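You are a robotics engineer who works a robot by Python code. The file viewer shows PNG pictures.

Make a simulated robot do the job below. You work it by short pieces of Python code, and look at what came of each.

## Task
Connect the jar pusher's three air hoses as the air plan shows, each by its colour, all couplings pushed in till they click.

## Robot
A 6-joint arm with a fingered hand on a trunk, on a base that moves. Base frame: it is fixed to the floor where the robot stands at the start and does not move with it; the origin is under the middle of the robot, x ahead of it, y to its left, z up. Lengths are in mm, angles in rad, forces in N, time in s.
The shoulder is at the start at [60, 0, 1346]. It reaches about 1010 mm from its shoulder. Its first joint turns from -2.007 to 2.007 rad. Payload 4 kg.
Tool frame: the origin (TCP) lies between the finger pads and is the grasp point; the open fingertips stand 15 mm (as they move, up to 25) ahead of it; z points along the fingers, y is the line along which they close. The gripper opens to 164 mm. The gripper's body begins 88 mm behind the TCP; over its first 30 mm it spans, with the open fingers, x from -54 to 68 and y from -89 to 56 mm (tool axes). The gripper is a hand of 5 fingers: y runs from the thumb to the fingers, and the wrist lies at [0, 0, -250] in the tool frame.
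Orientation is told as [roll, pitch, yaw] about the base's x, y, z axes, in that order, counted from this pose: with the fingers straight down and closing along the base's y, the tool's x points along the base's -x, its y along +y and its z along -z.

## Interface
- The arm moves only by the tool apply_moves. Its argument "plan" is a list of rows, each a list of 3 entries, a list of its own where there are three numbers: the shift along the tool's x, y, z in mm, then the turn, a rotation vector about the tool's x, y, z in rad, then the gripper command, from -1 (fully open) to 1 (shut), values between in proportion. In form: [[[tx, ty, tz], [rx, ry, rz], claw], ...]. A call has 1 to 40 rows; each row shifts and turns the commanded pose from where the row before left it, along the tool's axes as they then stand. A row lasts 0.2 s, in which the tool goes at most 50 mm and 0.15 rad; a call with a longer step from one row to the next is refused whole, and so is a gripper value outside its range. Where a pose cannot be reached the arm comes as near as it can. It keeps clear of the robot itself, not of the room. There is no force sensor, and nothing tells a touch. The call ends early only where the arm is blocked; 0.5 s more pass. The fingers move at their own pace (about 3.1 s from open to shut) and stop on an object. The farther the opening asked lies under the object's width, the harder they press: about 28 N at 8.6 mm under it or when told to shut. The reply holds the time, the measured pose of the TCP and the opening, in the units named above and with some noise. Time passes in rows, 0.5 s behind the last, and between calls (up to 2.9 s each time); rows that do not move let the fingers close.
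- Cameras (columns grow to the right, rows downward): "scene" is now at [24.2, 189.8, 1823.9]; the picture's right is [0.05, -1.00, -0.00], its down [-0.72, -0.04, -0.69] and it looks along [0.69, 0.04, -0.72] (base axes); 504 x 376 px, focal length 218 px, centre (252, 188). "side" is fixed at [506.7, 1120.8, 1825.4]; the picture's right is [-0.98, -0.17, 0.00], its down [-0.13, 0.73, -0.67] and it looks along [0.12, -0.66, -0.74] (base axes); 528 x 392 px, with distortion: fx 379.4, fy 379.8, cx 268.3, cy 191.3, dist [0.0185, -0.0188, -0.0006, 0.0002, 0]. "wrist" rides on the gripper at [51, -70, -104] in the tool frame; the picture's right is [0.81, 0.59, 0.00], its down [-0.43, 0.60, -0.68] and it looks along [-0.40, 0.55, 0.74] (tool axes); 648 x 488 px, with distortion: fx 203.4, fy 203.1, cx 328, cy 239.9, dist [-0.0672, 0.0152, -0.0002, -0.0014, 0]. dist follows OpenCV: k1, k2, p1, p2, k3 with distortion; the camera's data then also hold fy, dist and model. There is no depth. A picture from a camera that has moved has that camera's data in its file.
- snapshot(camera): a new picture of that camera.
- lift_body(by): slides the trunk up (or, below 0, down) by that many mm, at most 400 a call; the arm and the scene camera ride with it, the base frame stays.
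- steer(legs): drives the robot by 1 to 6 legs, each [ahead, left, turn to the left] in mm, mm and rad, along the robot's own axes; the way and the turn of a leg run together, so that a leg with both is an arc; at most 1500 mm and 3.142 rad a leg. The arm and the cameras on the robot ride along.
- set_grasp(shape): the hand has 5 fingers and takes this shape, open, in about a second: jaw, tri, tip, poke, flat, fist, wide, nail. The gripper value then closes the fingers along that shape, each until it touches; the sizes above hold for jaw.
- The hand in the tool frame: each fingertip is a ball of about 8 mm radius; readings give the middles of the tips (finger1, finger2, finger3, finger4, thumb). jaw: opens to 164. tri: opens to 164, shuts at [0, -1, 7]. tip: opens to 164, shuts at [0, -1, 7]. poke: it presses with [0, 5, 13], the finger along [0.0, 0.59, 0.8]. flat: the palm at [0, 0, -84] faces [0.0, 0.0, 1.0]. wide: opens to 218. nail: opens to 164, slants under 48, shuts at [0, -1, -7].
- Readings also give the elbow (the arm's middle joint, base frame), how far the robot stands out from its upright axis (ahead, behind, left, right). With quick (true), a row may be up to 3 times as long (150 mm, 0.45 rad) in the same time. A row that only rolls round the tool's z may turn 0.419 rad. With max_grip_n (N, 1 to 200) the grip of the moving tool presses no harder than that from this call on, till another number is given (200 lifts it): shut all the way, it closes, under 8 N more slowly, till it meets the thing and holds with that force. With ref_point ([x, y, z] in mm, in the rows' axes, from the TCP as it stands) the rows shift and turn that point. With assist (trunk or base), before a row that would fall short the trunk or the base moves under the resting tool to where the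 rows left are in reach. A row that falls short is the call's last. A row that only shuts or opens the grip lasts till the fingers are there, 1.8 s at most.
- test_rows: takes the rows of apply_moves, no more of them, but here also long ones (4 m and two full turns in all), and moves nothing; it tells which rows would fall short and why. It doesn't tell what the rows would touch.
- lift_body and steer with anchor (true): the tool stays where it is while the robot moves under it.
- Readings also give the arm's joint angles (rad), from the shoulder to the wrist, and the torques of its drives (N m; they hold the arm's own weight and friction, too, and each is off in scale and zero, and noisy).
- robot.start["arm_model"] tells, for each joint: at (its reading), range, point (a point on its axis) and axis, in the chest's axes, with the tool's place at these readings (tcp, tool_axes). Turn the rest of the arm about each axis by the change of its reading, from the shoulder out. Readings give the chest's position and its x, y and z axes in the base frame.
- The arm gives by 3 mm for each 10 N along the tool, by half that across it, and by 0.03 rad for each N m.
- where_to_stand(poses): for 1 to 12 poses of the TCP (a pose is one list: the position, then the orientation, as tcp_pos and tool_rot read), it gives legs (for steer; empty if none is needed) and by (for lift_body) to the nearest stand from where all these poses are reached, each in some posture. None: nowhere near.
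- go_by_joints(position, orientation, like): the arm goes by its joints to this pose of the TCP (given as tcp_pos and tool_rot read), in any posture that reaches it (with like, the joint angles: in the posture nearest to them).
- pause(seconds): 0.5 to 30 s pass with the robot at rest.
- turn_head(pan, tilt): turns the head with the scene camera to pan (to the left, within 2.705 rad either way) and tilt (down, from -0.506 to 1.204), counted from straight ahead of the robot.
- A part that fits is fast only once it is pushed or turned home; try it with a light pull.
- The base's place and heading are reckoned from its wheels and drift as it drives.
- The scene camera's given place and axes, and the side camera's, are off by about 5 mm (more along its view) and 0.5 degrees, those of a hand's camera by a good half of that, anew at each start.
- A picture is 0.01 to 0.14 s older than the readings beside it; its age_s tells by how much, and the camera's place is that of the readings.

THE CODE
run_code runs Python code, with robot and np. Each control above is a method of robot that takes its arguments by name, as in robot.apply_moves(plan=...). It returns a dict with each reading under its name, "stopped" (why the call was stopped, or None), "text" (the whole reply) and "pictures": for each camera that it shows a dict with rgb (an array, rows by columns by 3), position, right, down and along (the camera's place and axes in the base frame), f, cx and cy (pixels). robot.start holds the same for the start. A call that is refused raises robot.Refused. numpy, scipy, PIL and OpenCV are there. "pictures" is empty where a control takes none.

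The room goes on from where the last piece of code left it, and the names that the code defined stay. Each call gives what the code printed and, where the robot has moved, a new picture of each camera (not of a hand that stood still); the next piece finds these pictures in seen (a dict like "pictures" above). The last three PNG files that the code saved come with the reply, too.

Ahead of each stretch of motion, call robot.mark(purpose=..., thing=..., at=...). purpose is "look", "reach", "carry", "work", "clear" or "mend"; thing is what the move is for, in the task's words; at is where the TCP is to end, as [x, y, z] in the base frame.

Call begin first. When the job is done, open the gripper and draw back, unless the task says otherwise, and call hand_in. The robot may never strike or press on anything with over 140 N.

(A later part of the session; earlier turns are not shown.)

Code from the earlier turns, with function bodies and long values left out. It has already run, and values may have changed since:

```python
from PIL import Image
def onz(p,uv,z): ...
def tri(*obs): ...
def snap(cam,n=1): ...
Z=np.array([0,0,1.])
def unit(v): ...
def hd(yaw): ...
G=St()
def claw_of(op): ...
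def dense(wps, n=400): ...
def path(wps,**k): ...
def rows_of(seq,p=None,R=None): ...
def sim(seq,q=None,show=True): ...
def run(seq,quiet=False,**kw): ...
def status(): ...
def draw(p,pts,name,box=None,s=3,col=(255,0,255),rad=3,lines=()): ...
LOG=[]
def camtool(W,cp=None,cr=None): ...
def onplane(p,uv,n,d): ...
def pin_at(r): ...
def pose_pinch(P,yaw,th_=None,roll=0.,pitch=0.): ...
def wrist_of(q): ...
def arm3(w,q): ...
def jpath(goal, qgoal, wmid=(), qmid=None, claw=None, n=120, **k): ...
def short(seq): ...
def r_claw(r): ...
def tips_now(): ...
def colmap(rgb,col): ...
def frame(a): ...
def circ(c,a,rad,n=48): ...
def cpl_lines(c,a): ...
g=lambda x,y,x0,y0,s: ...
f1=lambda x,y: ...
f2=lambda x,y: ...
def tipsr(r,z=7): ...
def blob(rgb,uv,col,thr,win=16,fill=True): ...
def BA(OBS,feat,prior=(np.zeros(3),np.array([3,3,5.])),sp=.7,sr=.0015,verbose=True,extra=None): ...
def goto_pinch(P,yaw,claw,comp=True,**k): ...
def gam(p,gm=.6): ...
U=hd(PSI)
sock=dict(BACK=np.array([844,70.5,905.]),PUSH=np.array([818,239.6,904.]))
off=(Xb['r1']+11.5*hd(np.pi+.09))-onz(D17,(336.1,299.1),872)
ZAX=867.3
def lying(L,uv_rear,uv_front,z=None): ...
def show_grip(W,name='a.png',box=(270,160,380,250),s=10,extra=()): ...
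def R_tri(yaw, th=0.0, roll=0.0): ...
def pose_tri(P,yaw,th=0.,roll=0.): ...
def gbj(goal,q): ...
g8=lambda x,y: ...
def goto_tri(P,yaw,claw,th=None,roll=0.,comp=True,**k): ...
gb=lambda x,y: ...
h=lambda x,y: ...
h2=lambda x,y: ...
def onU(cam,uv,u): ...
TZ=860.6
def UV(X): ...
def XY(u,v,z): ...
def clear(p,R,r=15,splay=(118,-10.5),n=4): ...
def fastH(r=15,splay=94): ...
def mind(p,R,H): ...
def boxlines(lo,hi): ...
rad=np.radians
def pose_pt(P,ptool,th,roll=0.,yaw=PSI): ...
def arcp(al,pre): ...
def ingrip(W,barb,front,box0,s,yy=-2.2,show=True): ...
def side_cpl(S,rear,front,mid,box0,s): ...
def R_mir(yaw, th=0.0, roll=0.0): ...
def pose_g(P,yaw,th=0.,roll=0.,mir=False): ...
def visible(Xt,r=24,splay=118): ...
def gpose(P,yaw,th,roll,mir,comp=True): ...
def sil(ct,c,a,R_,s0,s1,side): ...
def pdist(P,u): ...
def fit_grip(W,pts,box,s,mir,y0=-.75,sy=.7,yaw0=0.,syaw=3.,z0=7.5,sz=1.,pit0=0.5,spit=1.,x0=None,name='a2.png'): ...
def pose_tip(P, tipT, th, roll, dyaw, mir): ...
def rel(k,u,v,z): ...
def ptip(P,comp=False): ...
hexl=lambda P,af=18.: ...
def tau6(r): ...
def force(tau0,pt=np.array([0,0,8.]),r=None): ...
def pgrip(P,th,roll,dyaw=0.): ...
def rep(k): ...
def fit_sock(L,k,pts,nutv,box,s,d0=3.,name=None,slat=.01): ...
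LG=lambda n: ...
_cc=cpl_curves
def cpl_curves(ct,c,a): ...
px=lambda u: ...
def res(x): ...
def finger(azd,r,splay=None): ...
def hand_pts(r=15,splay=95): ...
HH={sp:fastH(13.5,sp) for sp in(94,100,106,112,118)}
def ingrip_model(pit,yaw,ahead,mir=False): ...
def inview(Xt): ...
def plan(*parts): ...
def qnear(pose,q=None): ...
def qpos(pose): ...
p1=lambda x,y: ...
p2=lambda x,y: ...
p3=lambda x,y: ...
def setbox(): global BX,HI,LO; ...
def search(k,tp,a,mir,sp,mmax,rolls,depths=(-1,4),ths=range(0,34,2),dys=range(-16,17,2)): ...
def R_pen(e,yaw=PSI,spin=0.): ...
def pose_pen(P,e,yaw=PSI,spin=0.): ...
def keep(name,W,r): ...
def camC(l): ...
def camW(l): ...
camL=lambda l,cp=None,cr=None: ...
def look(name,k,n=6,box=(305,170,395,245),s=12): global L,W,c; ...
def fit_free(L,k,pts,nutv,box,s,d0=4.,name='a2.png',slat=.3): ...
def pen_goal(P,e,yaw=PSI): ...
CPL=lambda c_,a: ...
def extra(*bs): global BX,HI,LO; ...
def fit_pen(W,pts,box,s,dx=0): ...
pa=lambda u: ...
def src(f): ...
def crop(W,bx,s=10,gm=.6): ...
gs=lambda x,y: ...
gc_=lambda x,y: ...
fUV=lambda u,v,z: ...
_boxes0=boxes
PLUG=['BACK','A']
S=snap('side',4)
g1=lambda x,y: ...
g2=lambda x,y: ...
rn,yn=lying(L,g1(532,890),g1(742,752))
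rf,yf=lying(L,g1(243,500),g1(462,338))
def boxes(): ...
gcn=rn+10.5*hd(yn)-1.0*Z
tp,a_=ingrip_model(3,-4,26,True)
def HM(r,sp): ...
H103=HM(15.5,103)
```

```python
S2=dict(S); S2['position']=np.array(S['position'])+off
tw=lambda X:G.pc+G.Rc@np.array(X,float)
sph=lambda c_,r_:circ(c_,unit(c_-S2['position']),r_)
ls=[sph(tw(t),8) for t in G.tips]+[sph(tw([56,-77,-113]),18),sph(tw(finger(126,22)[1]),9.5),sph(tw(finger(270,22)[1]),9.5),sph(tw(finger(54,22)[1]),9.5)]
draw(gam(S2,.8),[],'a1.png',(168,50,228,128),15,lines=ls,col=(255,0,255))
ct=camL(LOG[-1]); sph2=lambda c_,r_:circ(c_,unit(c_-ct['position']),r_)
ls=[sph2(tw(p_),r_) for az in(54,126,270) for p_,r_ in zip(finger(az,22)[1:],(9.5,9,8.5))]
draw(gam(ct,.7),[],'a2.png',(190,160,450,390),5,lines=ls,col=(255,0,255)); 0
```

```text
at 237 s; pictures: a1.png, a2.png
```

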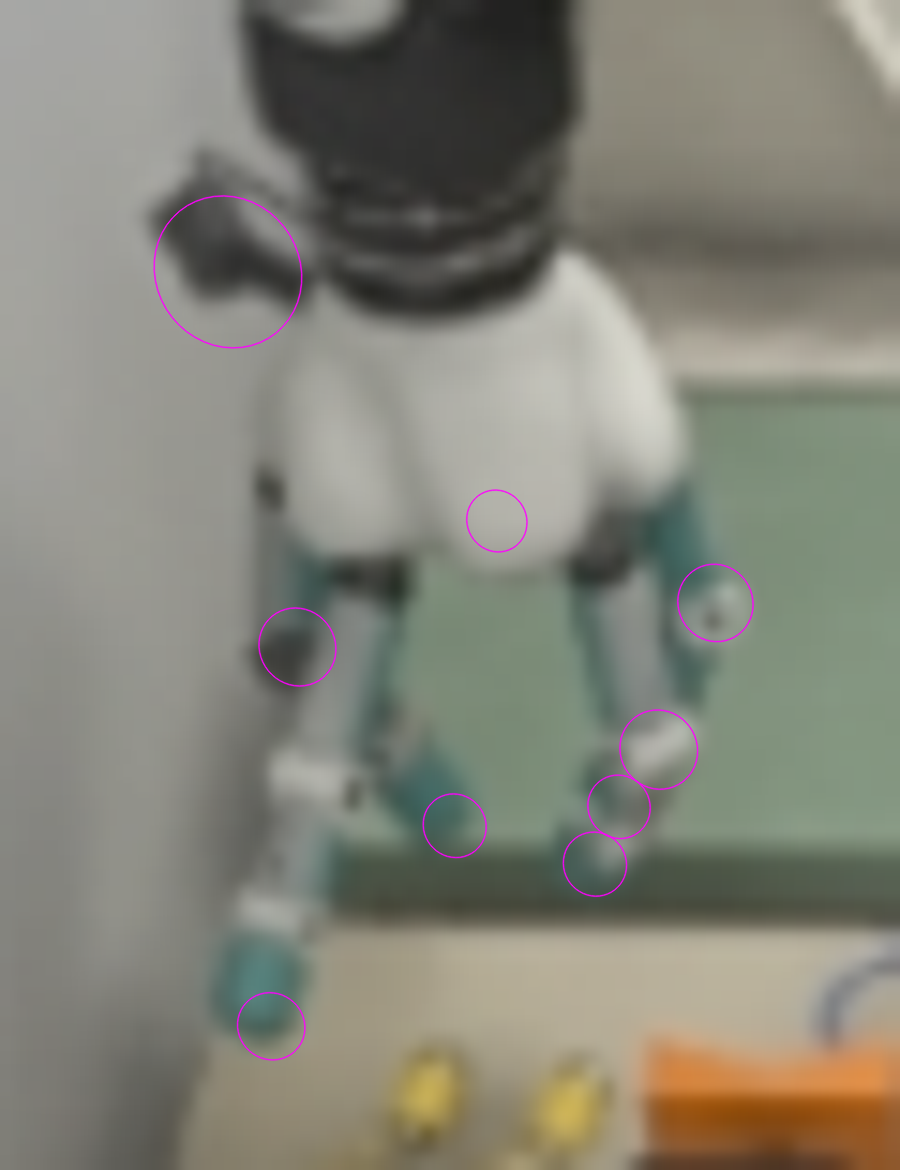

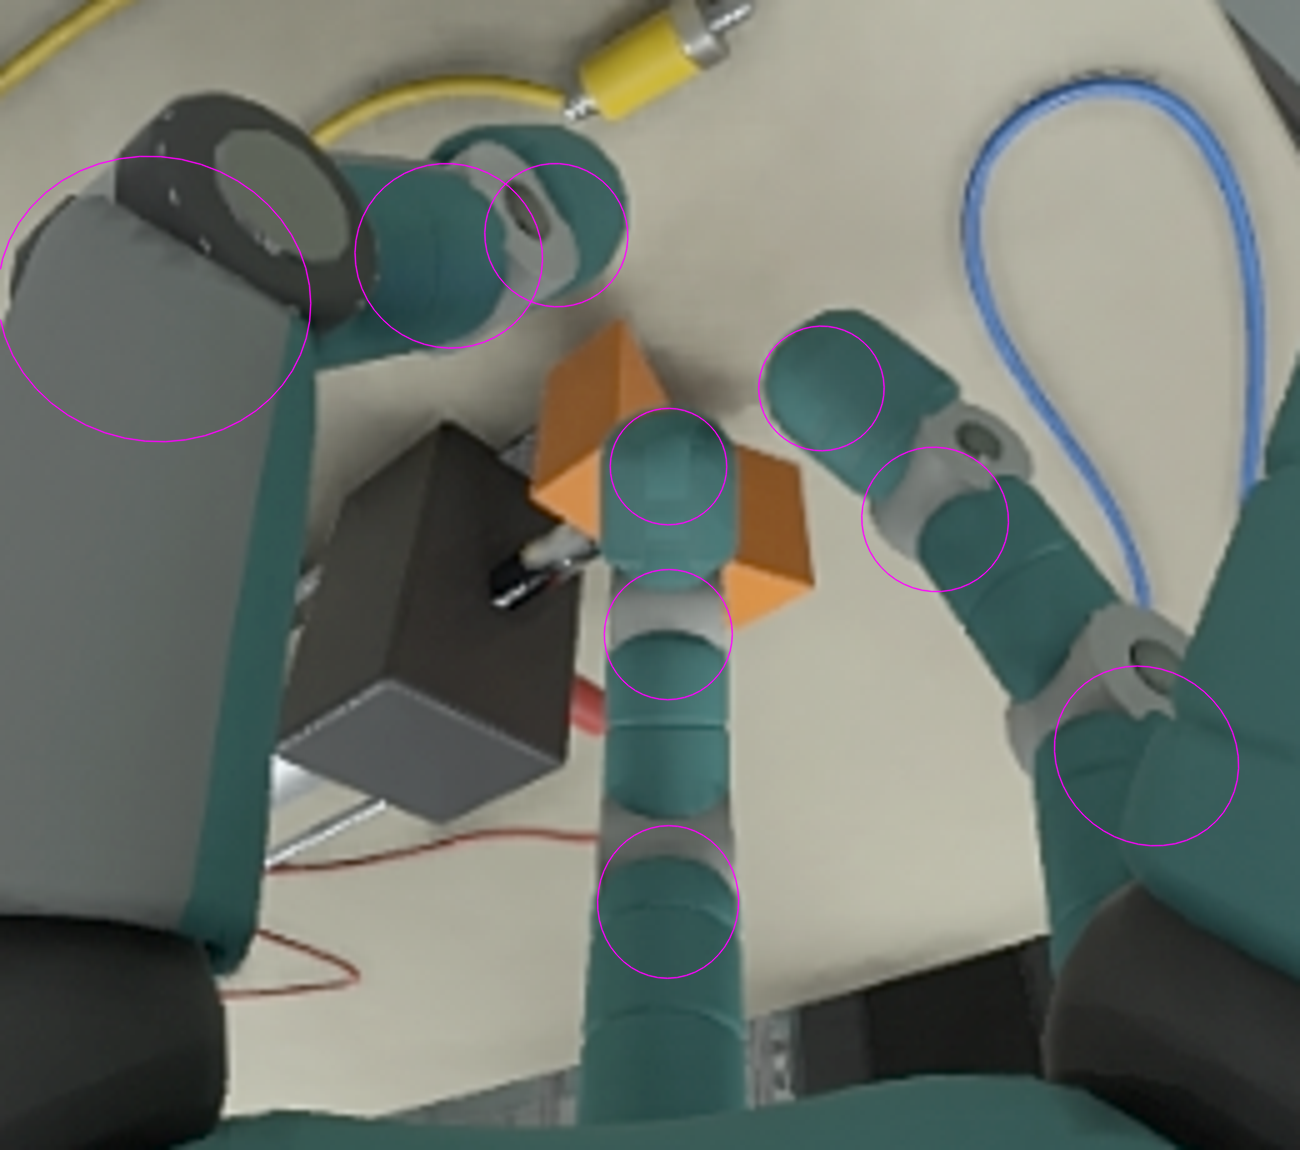

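```python
def dseg(X,A,B):
    d=B-A; t=np.clip((X-A)@d/(d@d),0,1); return np.linalg.norm(X-A-np.outer(t,d),axis=1)
def dbox(X,lo,hi):
    q=np.maximum(np.array(lo)-X,X-np.array(hi)); return np.linalg.norm(np.maximum(q,0),axis=1)+np.minimum(q.max(1),0)
def dcpl(X,rim,yaw):
    a=hd(yaw); s=(X-rim)@a; r_=np.linalg.norm(X-rim-np.outer(s,a),axis=1); out=[]
    for s0,s1,R_ in((-8,0,3.8),(0,27.2,6.7),(27.2,36.7,2.6)):
        q=np.c_[np.maximum(s0-s,s-s1),r_-R_]; out.append(np.linalg.norm(np.maximum(q,0),axis=1)+np.minimum(q.max(1),0))
    return np.min(out,0)
HR={r_:HM(r_,118) for r_ in(15,18,19,20,21,22,23)}
def evalp(yw,th,ro,ax,lat,r_):
    P_=rn+ax*hd(yn)+lat*hd(yn+np.pi/2)-1.0*Z; p_,R_=pose_g(P_,yw,rad(th),rad(ro),False); H=HR[r_]; X=p_+H[0]@R_.T; Xu=UV(X)
    return np.array([(dbox(Xu,(848,-164.5,887),(912,-140,923))-H[1]).min(),(1047-Xu[:,0]-H[1]).min(),(dcpl(X,rn,yn)-H[1]).min(),(dcpl(X,rf,yf)-H[1]).min()])
for th in(0,-2,-4):
  for ax in(10.5,12.5):
    best=max(((min(e_[0],e_[1]-2,e_[2],e_[3]+1),yw,ro,lat,r_,e_) for yw in np.arange(-1.5,-1.2,.03) for ro in(0,1,2) for lat in(-3,-2,-1,0,1,2) for r_ in(18,19,20,21,22) for e_ in[evalp(yw,th,ro,ax,lat,r_)]),key=lambda t:t[0])
    print(th,ax,np.round(best[:5],2),best[5])
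print('other way')
for th in(0,2):
  for ax in(10.5,12.5,14):
    best=max(((min(e_[0],e_[1]-2,e_[2],e_[3]+1),yw,ro,lat,r_,e_) for yw in np.arange(-1.95,-1.6,.03) for ro in(0,-1,-2,-3) for lat in(-2,0,1,2,3) for r_ in(18,19,20,21,22) for e_ in[evalp(yw,th,ro,ax,lat,r_)]),key=lambda t:t[0])
    print(th,ax,np.round(best[:5],2),best[5])
```

```text
0 10.5 [ 1.74 -1.23  2.   -3.   22.  ] [2.44 5.67 1.74 4.23]
0 12.5 [ 1.94 -1.26  1.   -3.   22.  ] [2.72 5.12 1.94 3.61]
-2 10.5 [ 1.96 -1.26  1.   -3.   22.  ] [2.52 4.18 1.96 3.54]
-2 12.5 [ 2.13 -1.29  1.   -3.   22.  ] [2.99 5.94 2.13 3.33]
-4 10.5 [ 2.14 -1.29  1.   -3.   22.  ] [2.83 5.13 2.14 3.26]
-4 12.5 [ 2.4  -1.32  2.   -2.   22.  ] [3.54 8.16 2.4  2.63]
other way
0 10.5 [ 1.8  -1.95 -3.   -2.   22.  ] [1.8  6.08 2.03 1.75]
0 12.5 [ 1.53 -1.95 -3.   -2.   22.  ] [1.53 6.36 1.62 1.73]
0 14 [ 0.7  -1.95 -3.   -2.   22.  ] [1.32 6.57 0.7  1.71]
2 10.5 [ 1.98 -1.95 -3.   -2.   22.  ] [2.65 5.96 1.98 1.62]
2 12.5 [ 1.62 -1.95 -3.   -2.   22.  ] [2.38 6.24 1.62 1.59]
2 14 [ 0.71 -1.95 -2.   -2.   22.  ] [1.39 6.64 0.71 2.  ]
at 237 s; pictures: none, as the robot has not moved
```

```python
Pn=rn+11.5*hd(yn)-2.5*hd(yn+np.pi/2)
po=pose_g(Pn+18*Z,-1.33,rad(-2),rad(1),False)
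seq=path([(*po,G.claw)],v=25); sim(seq)
run(seq)
W=snap('wrist',6); keep('y1b',W,G.r); Image.fromarray(gam(W,.7)['rgb']).resize((1296,976),Image.BICUBIC).save('a1.png')
Image.fromarray(crop(W,(250,140,390,260),10,.7)).save('a2.png')
S=snap('side',4); Image.fromarray(crop(S,(160,60,250,150),12,.8)).save('a3.png')
```

```text
rows 6 end q [0.34 1.   1.2  0.05 0.95 2.53] min margins [1.61 1.2  1.15 2.81 0.35 0.25] max step [0.   0.03 0.   0.01 0.03 0.06]
t 238.2 p [963.6 -49.6 896.9] err [1.7 0.1 3.6] rot err mrad [-3.9  3.6 -1.1] open 28.8
 tips [[113.6, -36.4, -10.3], [13.2, 18.3, 7.3], [-13.6, 18.3, 6.3], [-113.1, -36.6, -11.4], [-0.7, -21.8, 7.0]]
 q [0.342, 0.993, 0.0, 1.196, 0.042, 0.958, 2.534] tau [0.8, -29.35, 0.93, -7.18, 0.06, -0.29, -0.14]
at 238 s; pictures: scene, wrist, side, a1.png, a2.png, a3.png
```

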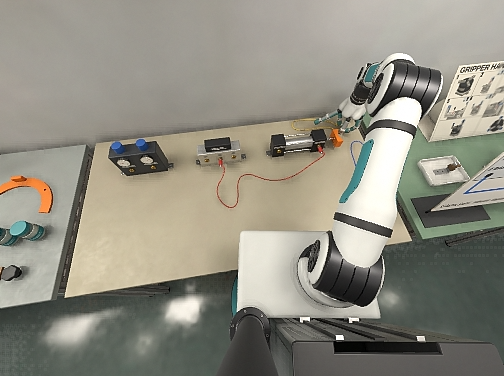

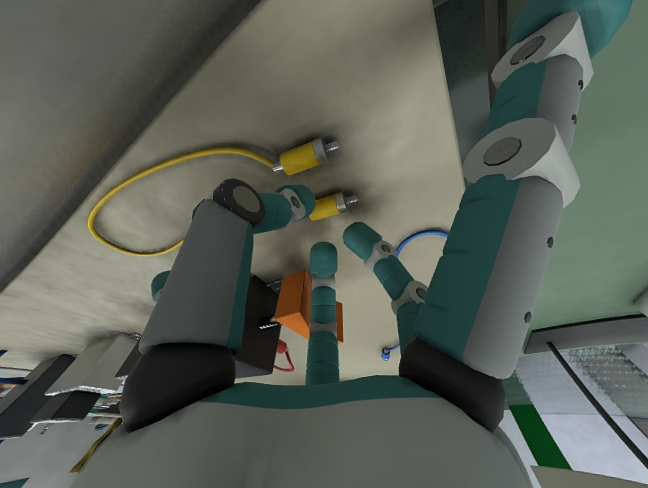

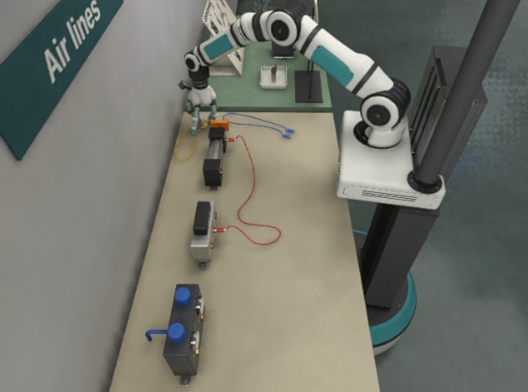

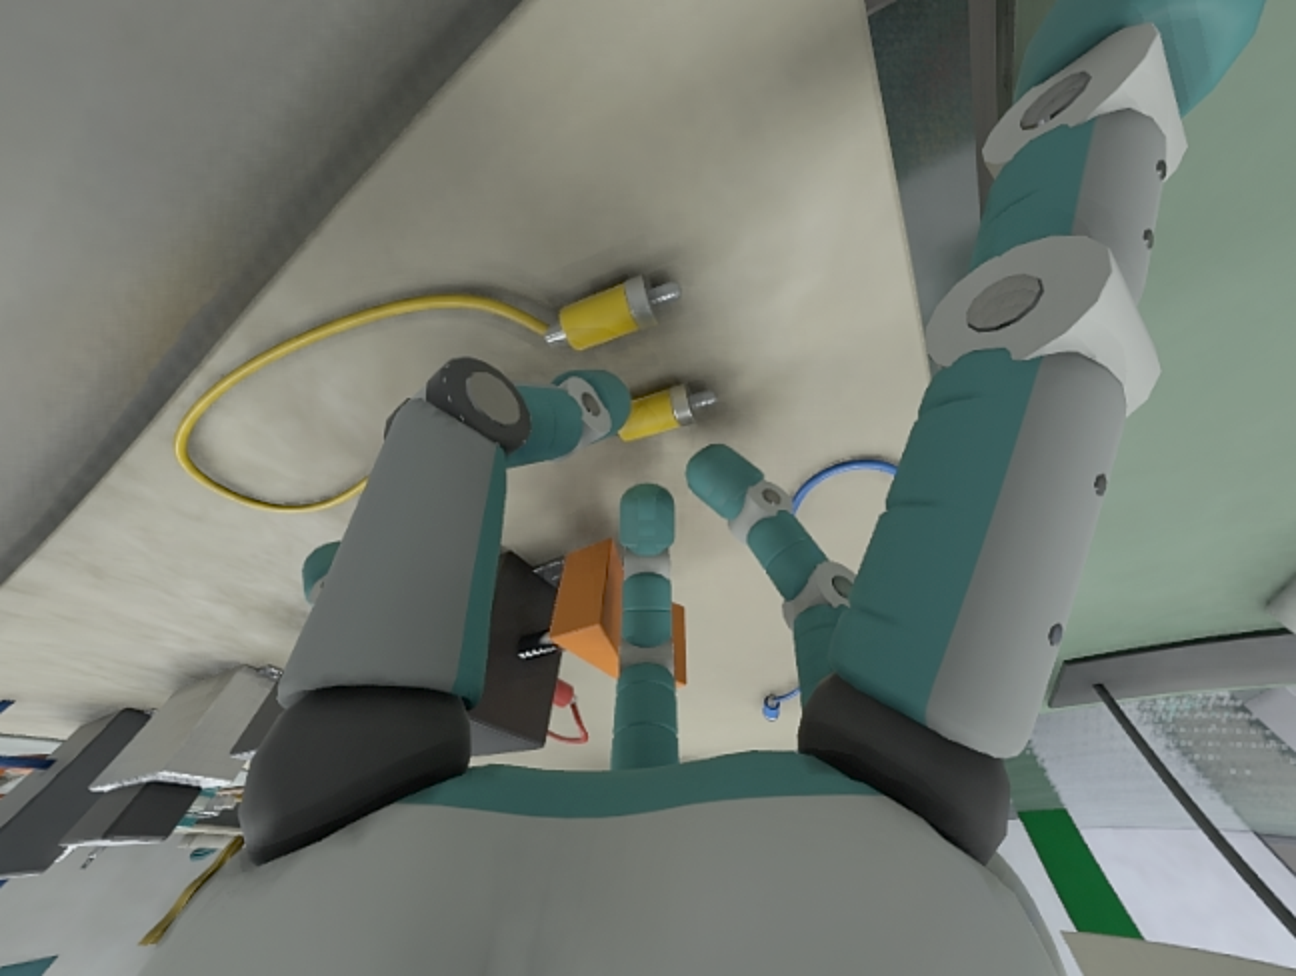

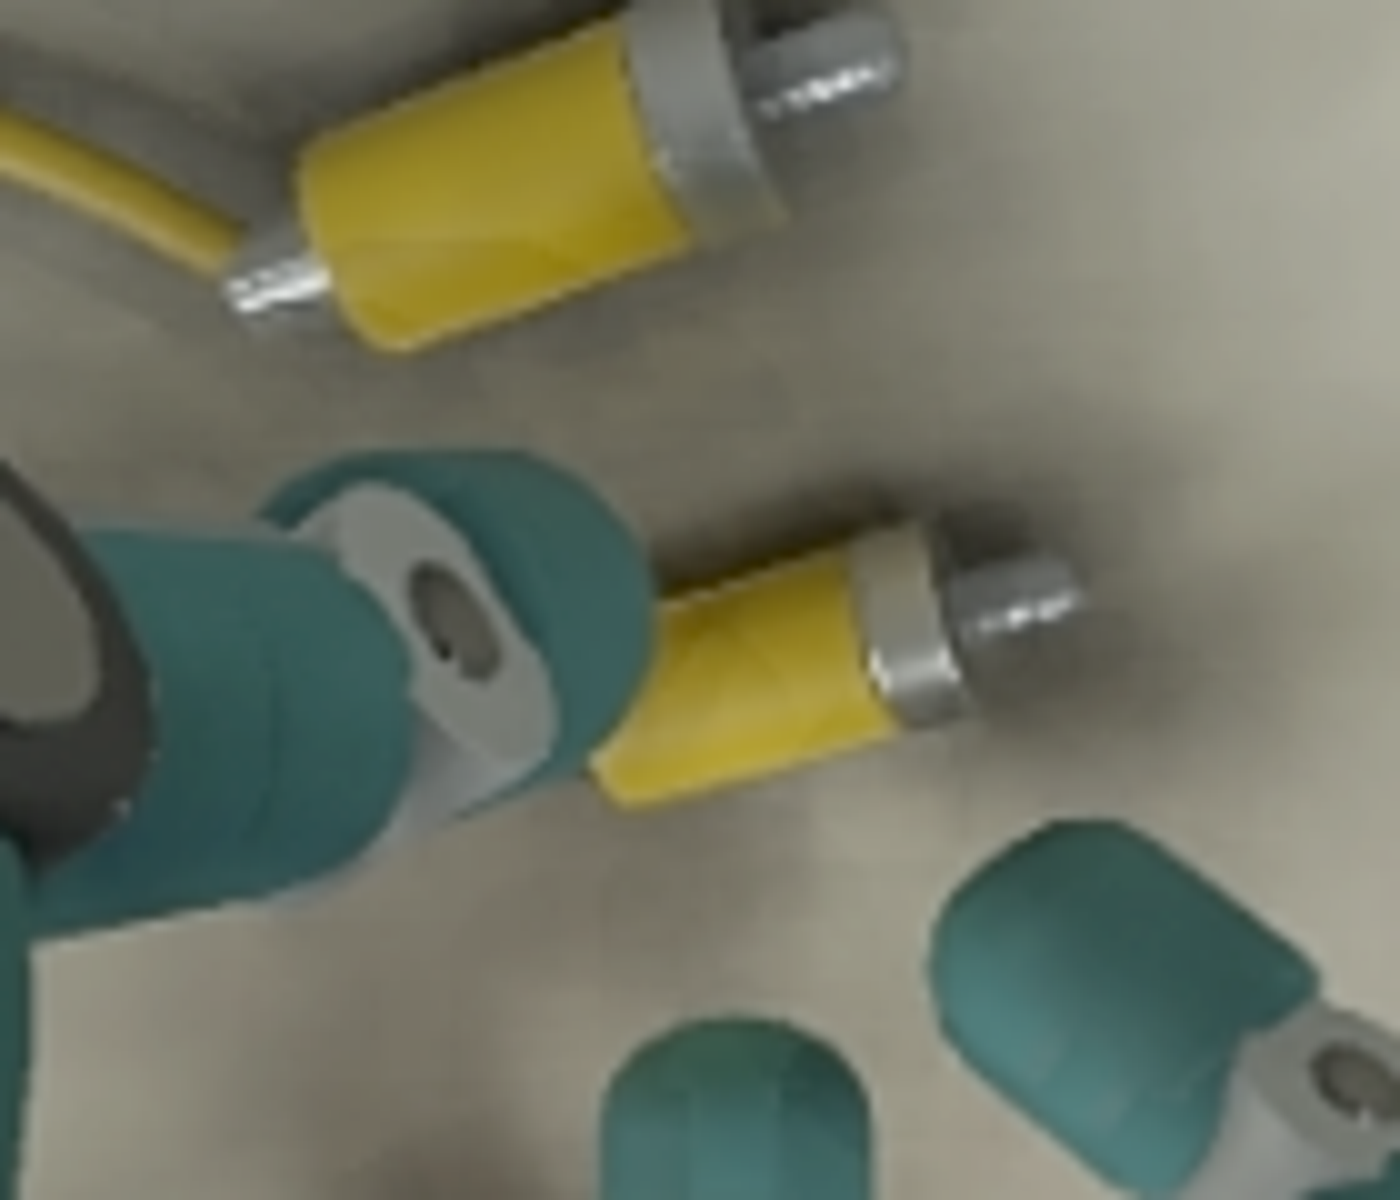

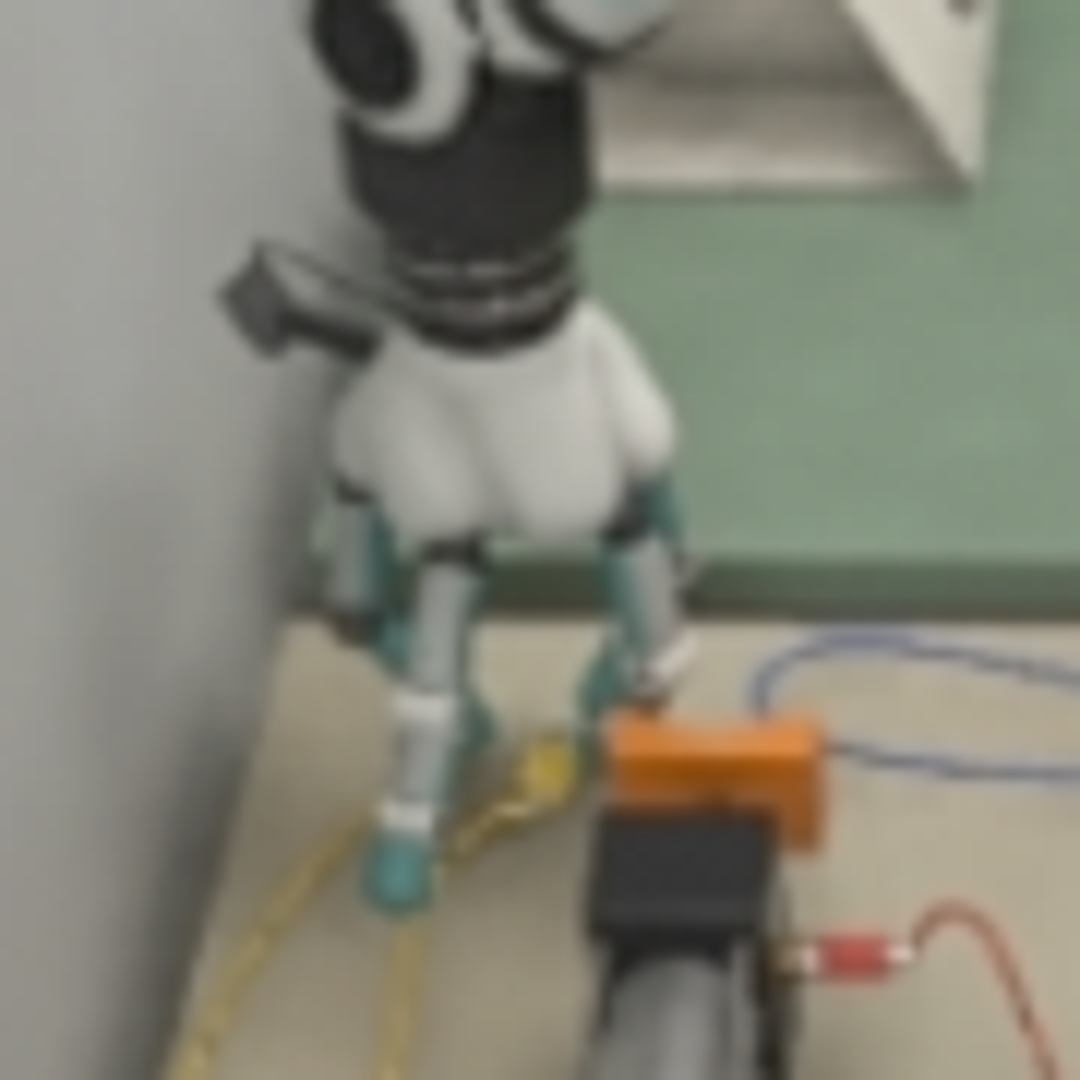

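```python
La,Lb=LG('y1a'),LG('y1b'); ca_,cb_=camL(La),camL(Lb); g3=lambda x,y:g(x,y,250,140,10); g4=lambda x,y:g(x,y,0,0,2)
for nm,a_,b_ in[('near front',g1(742,752),g3(865,645)),('far rear',g1(243,500),g3(345,255)),('far front',g1(462,338),g3(657,130)),('near tip',g1(895,672),g3(1072,585)),('far tip',g1(630,225),g3(890,45)),('pad low outer',g2(745,138),g4(610,539)),('pad low rod',g2(600,245),g4(565,556)),('pad top rod',g2(563,490),g4(551,641))]:
    X,e_=tri((ca_,a_),(cb_,b_)); print(nm,UV(X),e_)
print(UV(onz(cb_,g3(865,645),ZAX)),UV(rn+21.8*hd(yn)))
lying(Lb,g3(345,255),g3(657,130))
print('pad top outer',UV(onz(cb_,g4(601,625),922)),'edge',[UV(onz(cb_,g4(*a_),TZ)) for a_ in((520,0),(230,330),(0,587))])
ls=list(cpl_curves(cb_,rn,hd(yn)).values())+list(cpl_curves(cb_,rf,hd(yf)).values())
draw(gam(cb_,.7),[],'a1.png',(255,130,375,230),12,lines=ls,col=(0,255,255));0
```

```text
near front [ 944.6  -212.21  869.07] [0.32 0.32]
far rear [ 984.15 -196.03  863.88] [0.72 0.72]
far front [ 981.85 -219.01  870.1 ] [0.8 0.8]
near tip [ 941.22 -226.11  868.32] [0.84 0.84]
far tip [ 979.51 -233.43  871.9 ] [0.63 0.63]
pad low outer [ 910.63 -163.1   883.59] [0.46 0.46]
pad low rod [ 911.3  -139.98  884.45] [0.18 0.18]
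pad top rod [ 911.78 -141.99  923.87] [1.23 1.23]
[ 943.6  -211.99  867.3 ] [ 944.06 -211.52  867.3 ]
rear [1003.55  -39.78  867.3 ] len 21.2 yaw -1.577
pad top outer [ 910.18 -164.74  922.  ] edge [array([1046.75, -233.1 ,  860.6 ]), array([1046.06,  -93.18,  860.6 ]), array([1046.6 ,  257.16,  860.6 ])]
at 238 s; pictures: a1.png
```

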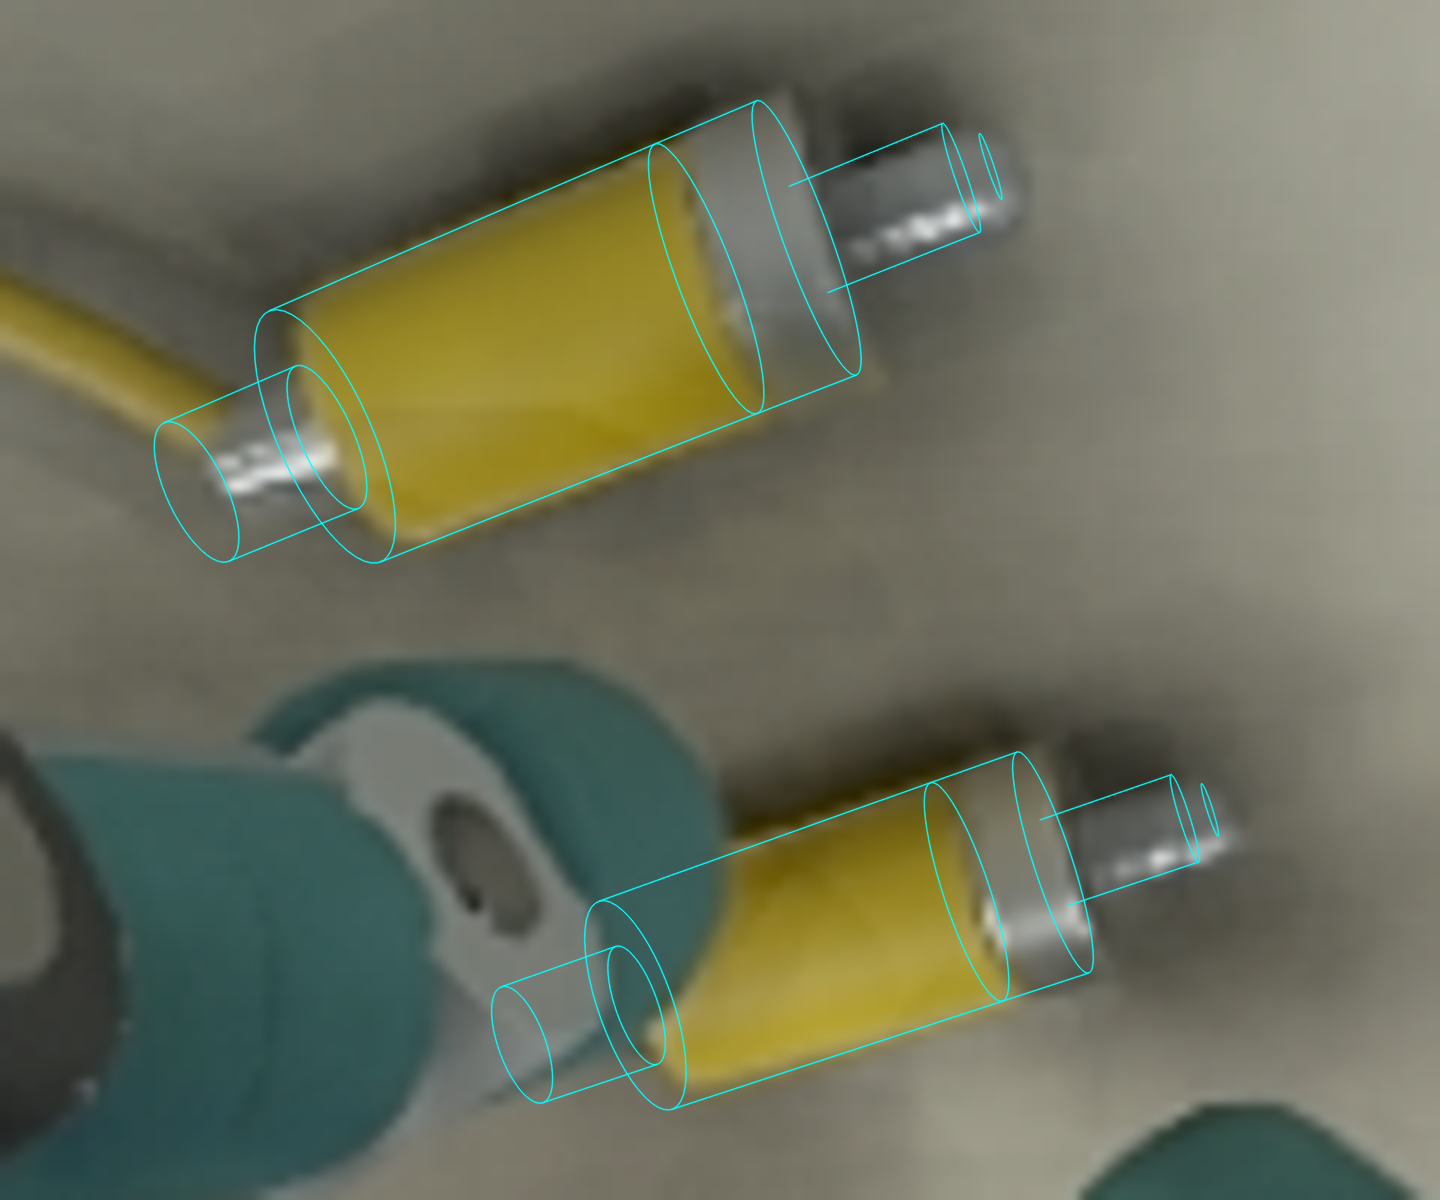

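```python
rn=rn+1.4*hd(yn)-.3*hd(yn+np.pi/2); rf=np.array([1003.55,-39.78,ZAX]); yf=-1.572
print(evalp(-1.30,-1.5,1,11,-2.5,22))
Pn=rn+11*hd(yn)-2.5*hd(yn+np.pi/2)
tau0=tau6(G.r)
pp=lambda dz,yw=-1.30:(*pose_g(Pn+dz*Z,yw,rad(-1.5),rad(1),False),G.claw)
run([pp(12,-1.31),pp(5),pp(.5),pp(-1.2)]); print(force(tau0)[0])
W=snap('wrist',6); keep('y1c',W,G.r); c=camL(LOG[-1])
ls=list(cpl_curves(c,rn,hd(yn)).values())+list(cpl_curves(c,rf,hd(yf)).values())
draw(gam(c,.7),[],'a1.png',(255,140,395,360),6,lines=ls,col=(0,255,255));0
```

```text
[1.96 6.37 2.37 3.1 ]
t 239.4 p [961.7 -50.6 877.1] err [ 0.1 -0.1  3. ] rot err mrad [-0.6  1.4 -1. ] open 28.8
 tips [[113.6, -36.4, -10.3], [13.2, 18.3, 7.3], [-13.6, 18.3, 6.3], [-113.1, -36.6, -11.4], [-0.7, -21.8, 7.0]]
 q [0.344, 1.021, 0.0, 1.197, 0.038, 0.922, 2.503] tau [0.68, -28.81, 0.76, -7.77, -0.02, -0.3, -0.21]
[ 0.06 -0.26 -0.02]
at 239 s; pictures: scene, wrist, side, a1.png
```

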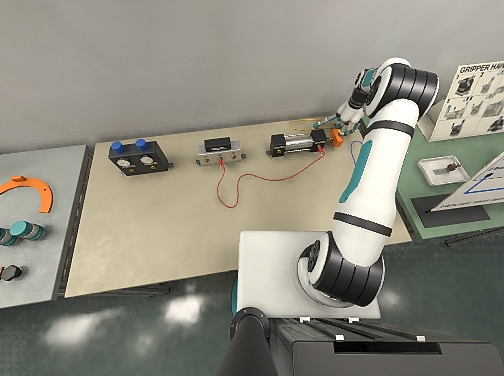

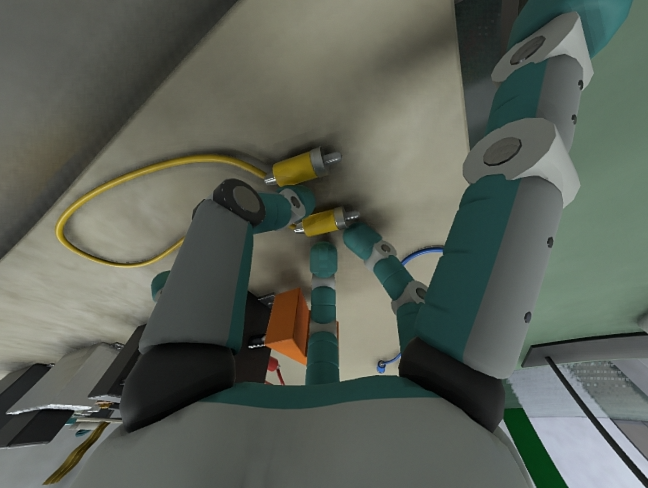

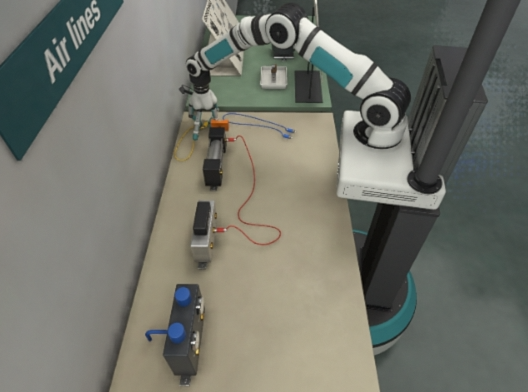

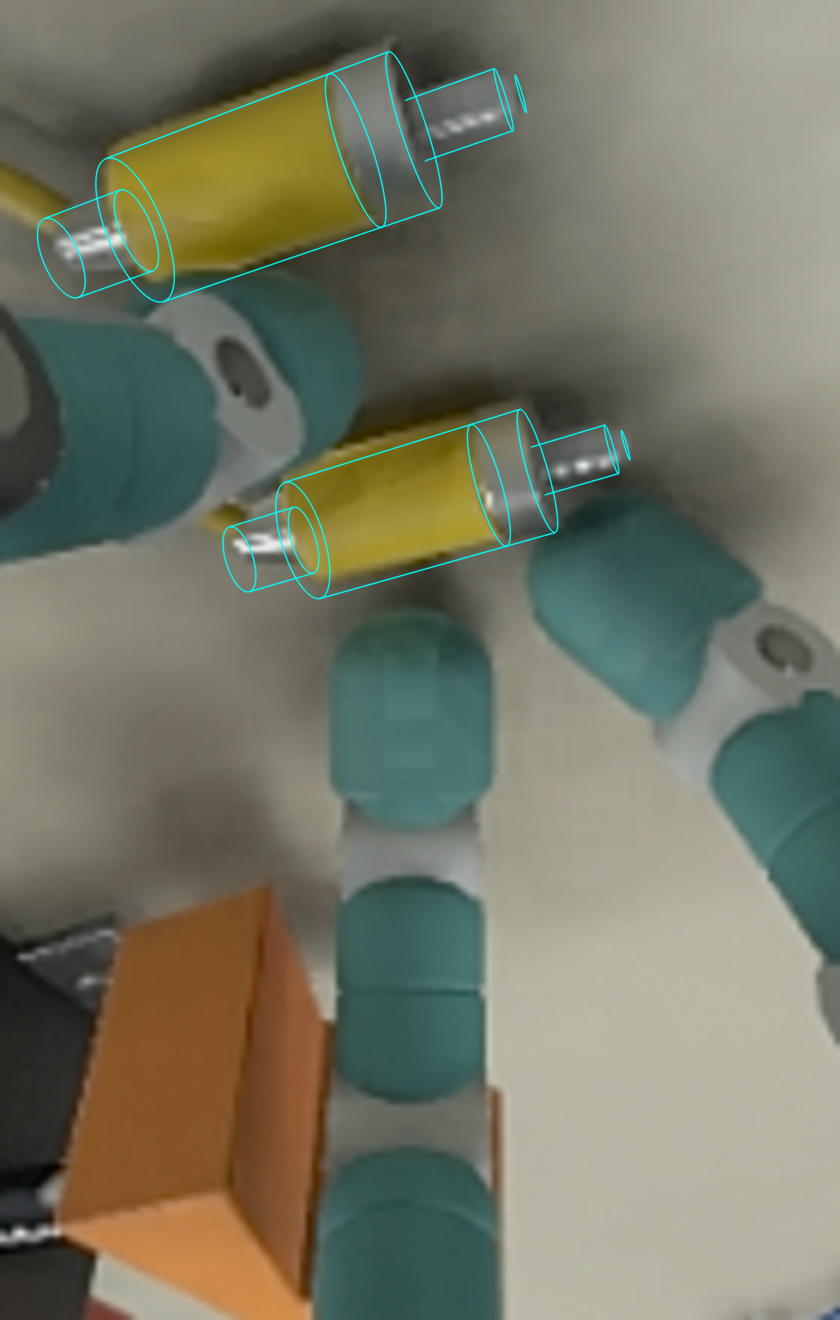

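```python
Pn=rn+10.7*hd(yn)-1.5*hd(yn+np.pi/2)
run([pp(-3.2,-1.33)]); print(force(tau0)[0])
W=snap('wrist',6); keep('y1d',W,G.r); c=camL(LOG[-1])
ls=list(cpl_curves(c,rn,hd(yn)).values())+list(cpl_curves(c,rf,hd(yf)).values())
draw(gam(c,.7),[],'a1.png',(255,140,395,360),6,lines=ls,col=(0,255,255));0
```

```text
t 240.0 p [963.9 -51.  875.3] err [ 1.3 -0.8  3.2] rot err mrad [-2.7  1.9 -2. ] open 28.9
 tips [[113.6, -36.4, -10.3], [13.0, 18.2, 6.2], [-13.6, 18.3, 6.3], [-113.1, -36.6, -11.4], [-0.7, -21.8, 7.0]]
 q [0.344, 1.028, 0.0, 1.189, 0.037, 0.925, 2.536] tau [0.21, -27.91, 0.89, -6.64, 0.12, -0.34, -0.13]
[ 0.45  0.35 -2.13]
at 240 s; pictures: scene, wrist, side, a1.png
```

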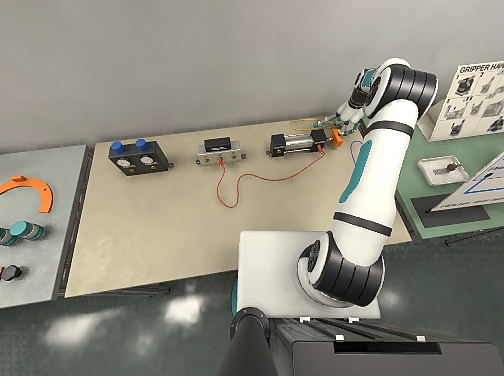

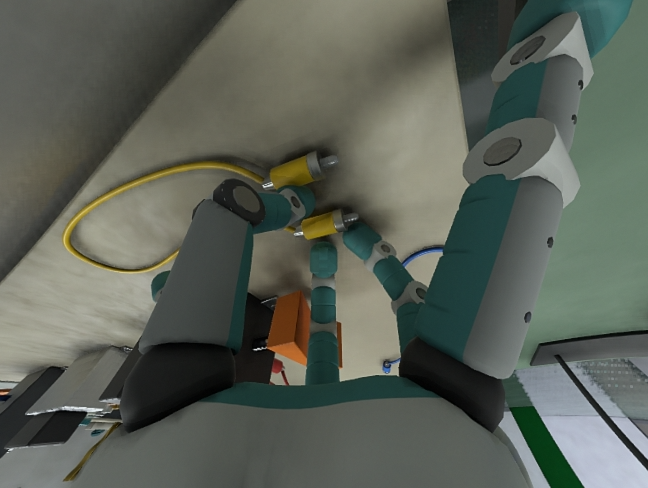

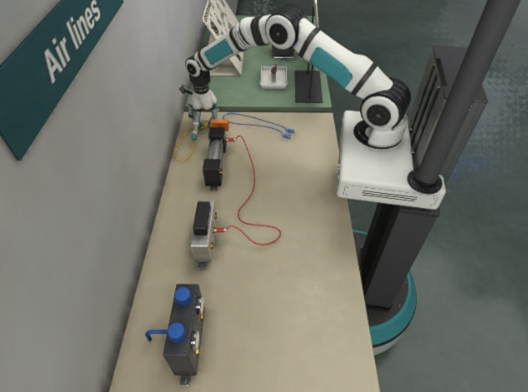

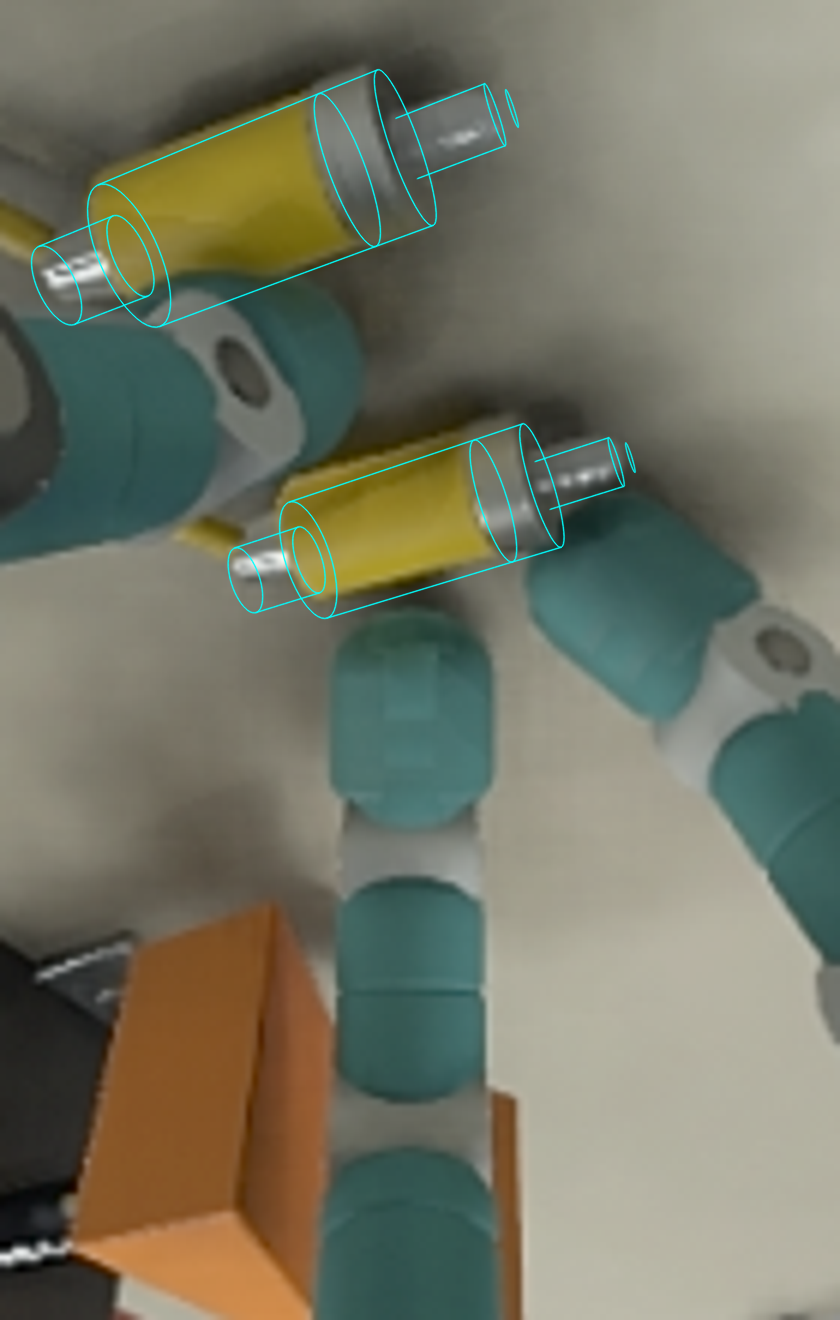

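```python
def pk(yw,th,ro,lat,cl,dz=-3.2): return (*pose_g(rn+10.3*hd(yn)+lat*hd(yn+np.pi/2)+dz*Z,yw,rad(th),rad(ro),False),cl)
c13=claw_of(13)
run([pk(-1.40,-1,.5,-.7,r_claw(19.3)),pk(-1.46,-.3,0,0,r_claw(16.8)),pk(-1.47,0,0,0,c13),pk(-1.47,0,0,0,c13),pk(-1.47,0,0,0,c13)],max_grip_n=12); print(force(tau0)[0])
W=snap('wrist',6); keep('y1e',W,G.r)
Image.fromarray(crop(W,(280,180,380,280),12,.7)).save('a1.png')
```

```text
t 241.4 p [963.7 -49.1 874.8] err [-0.4  0.3  2.7] rot err mrad [ 0.1 -1.  -1.6] open 16.6
 tips [[101.6, -31.9, -0.7], [8.4, 12.2, 4.1], [-5.4, 11.7, 4.9], [-101.2, -32.9, -2.0], [0.0, -11.9, 4.6]]
 q [0.332, 1.028, 0.0, 1.189, 0.003, 0.922, 2.707] tau [-1.03, -28.99, 0.75, -6.55, 0.41, -0.15, -0.01]
[ 0.45  2.08 -0.55]
at 241 s; pictures: scene, wrist, side, a1.png
```

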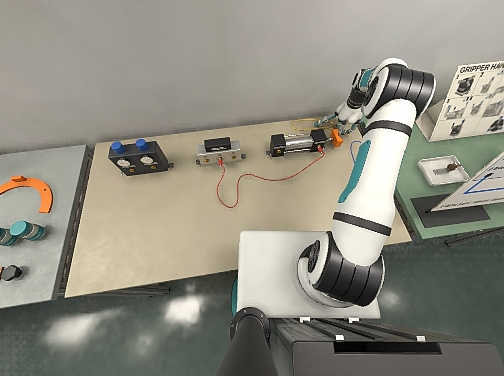

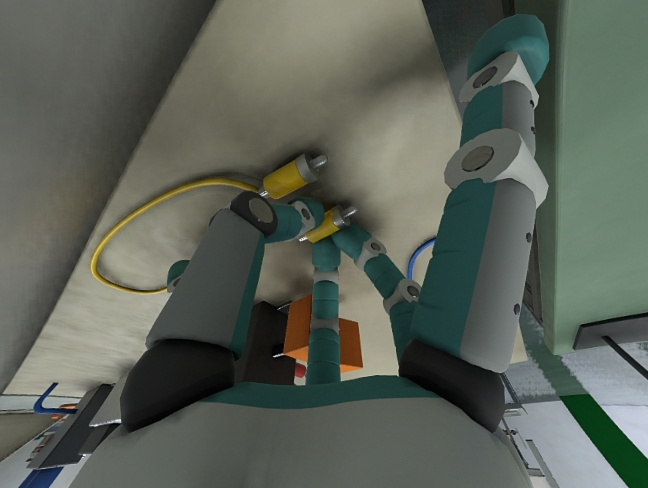

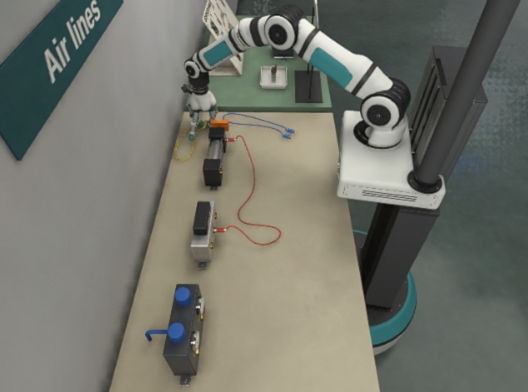

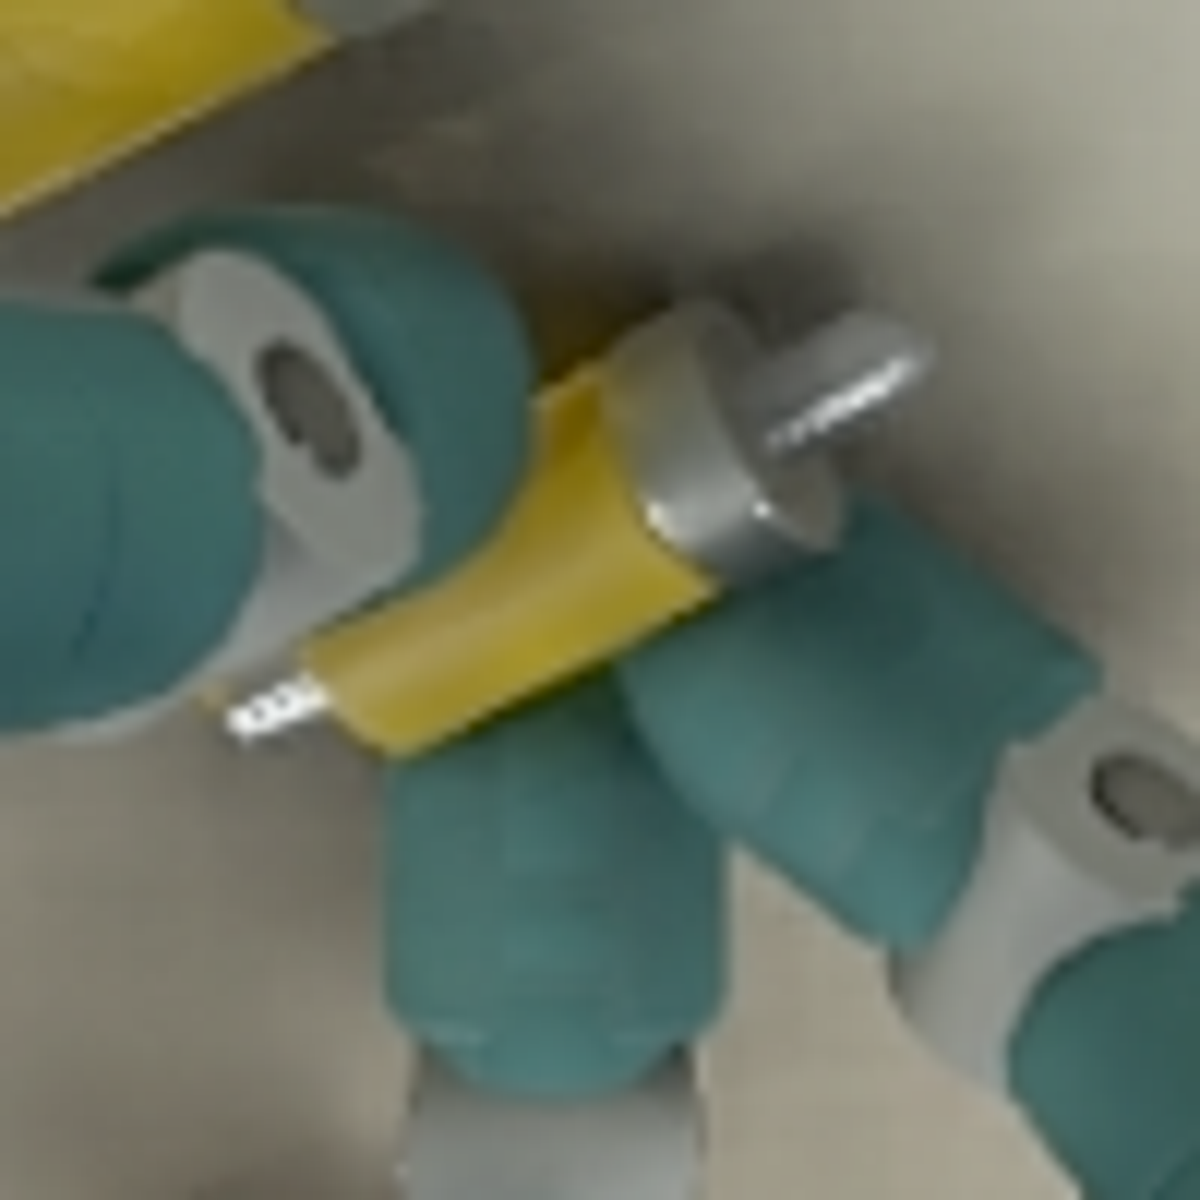

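```python
for n in('r1e','r1f','r2d','r2e','r2f','y1e'): print(n,LG(n)['tips'].tolist())
print(list(cpl_curves(camtool(W),np.zeros(3),np.array([1.,0,0])).keys()))
Image.fromarray(np.hstack([crop(LG('r2d')['W'],(290,195,370,255),10,.7),crop(W,(290,195,370,255),10,.7)])).save('a1.png')
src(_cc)
```

```text
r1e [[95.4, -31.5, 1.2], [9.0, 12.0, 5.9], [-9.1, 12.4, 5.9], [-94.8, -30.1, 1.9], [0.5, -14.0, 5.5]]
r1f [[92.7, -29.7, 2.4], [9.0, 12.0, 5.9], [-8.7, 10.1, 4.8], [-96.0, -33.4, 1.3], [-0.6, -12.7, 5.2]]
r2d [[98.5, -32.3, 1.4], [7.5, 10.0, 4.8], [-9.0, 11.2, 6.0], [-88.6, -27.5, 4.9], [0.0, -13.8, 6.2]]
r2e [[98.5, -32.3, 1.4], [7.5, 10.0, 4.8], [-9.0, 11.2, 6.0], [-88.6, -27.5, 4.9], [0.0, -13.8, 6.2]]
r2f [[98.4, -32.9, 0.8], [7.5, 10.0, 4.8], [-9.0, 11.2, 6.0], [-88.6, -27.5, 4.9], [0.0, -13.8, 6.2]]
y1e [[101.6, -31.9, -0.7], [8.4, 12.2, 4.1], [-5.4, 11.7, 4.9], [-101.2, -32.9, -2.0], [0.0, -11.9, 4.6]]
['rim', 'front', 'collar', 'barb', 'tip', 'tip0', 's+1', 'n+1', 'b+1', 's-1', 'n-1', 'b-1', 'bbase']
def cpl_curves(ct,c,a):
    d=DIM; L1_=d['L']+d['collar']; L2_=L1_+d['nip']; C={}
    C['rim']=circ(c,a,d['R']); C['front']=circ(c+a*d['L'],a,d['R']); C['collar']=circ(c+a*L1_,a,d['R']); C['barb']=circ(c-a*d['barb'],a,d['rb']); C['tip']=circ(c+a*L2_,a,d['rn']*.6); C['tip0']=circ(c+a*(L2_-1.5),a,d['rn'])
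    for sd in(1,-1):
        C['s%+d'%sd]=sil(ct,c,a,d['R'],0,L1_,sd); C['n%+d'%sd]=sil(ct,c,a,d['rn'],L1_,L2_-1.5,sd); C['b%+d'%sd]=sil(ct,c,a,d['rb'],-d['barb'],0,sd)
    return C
at 241 s; pictures: a1.png
```

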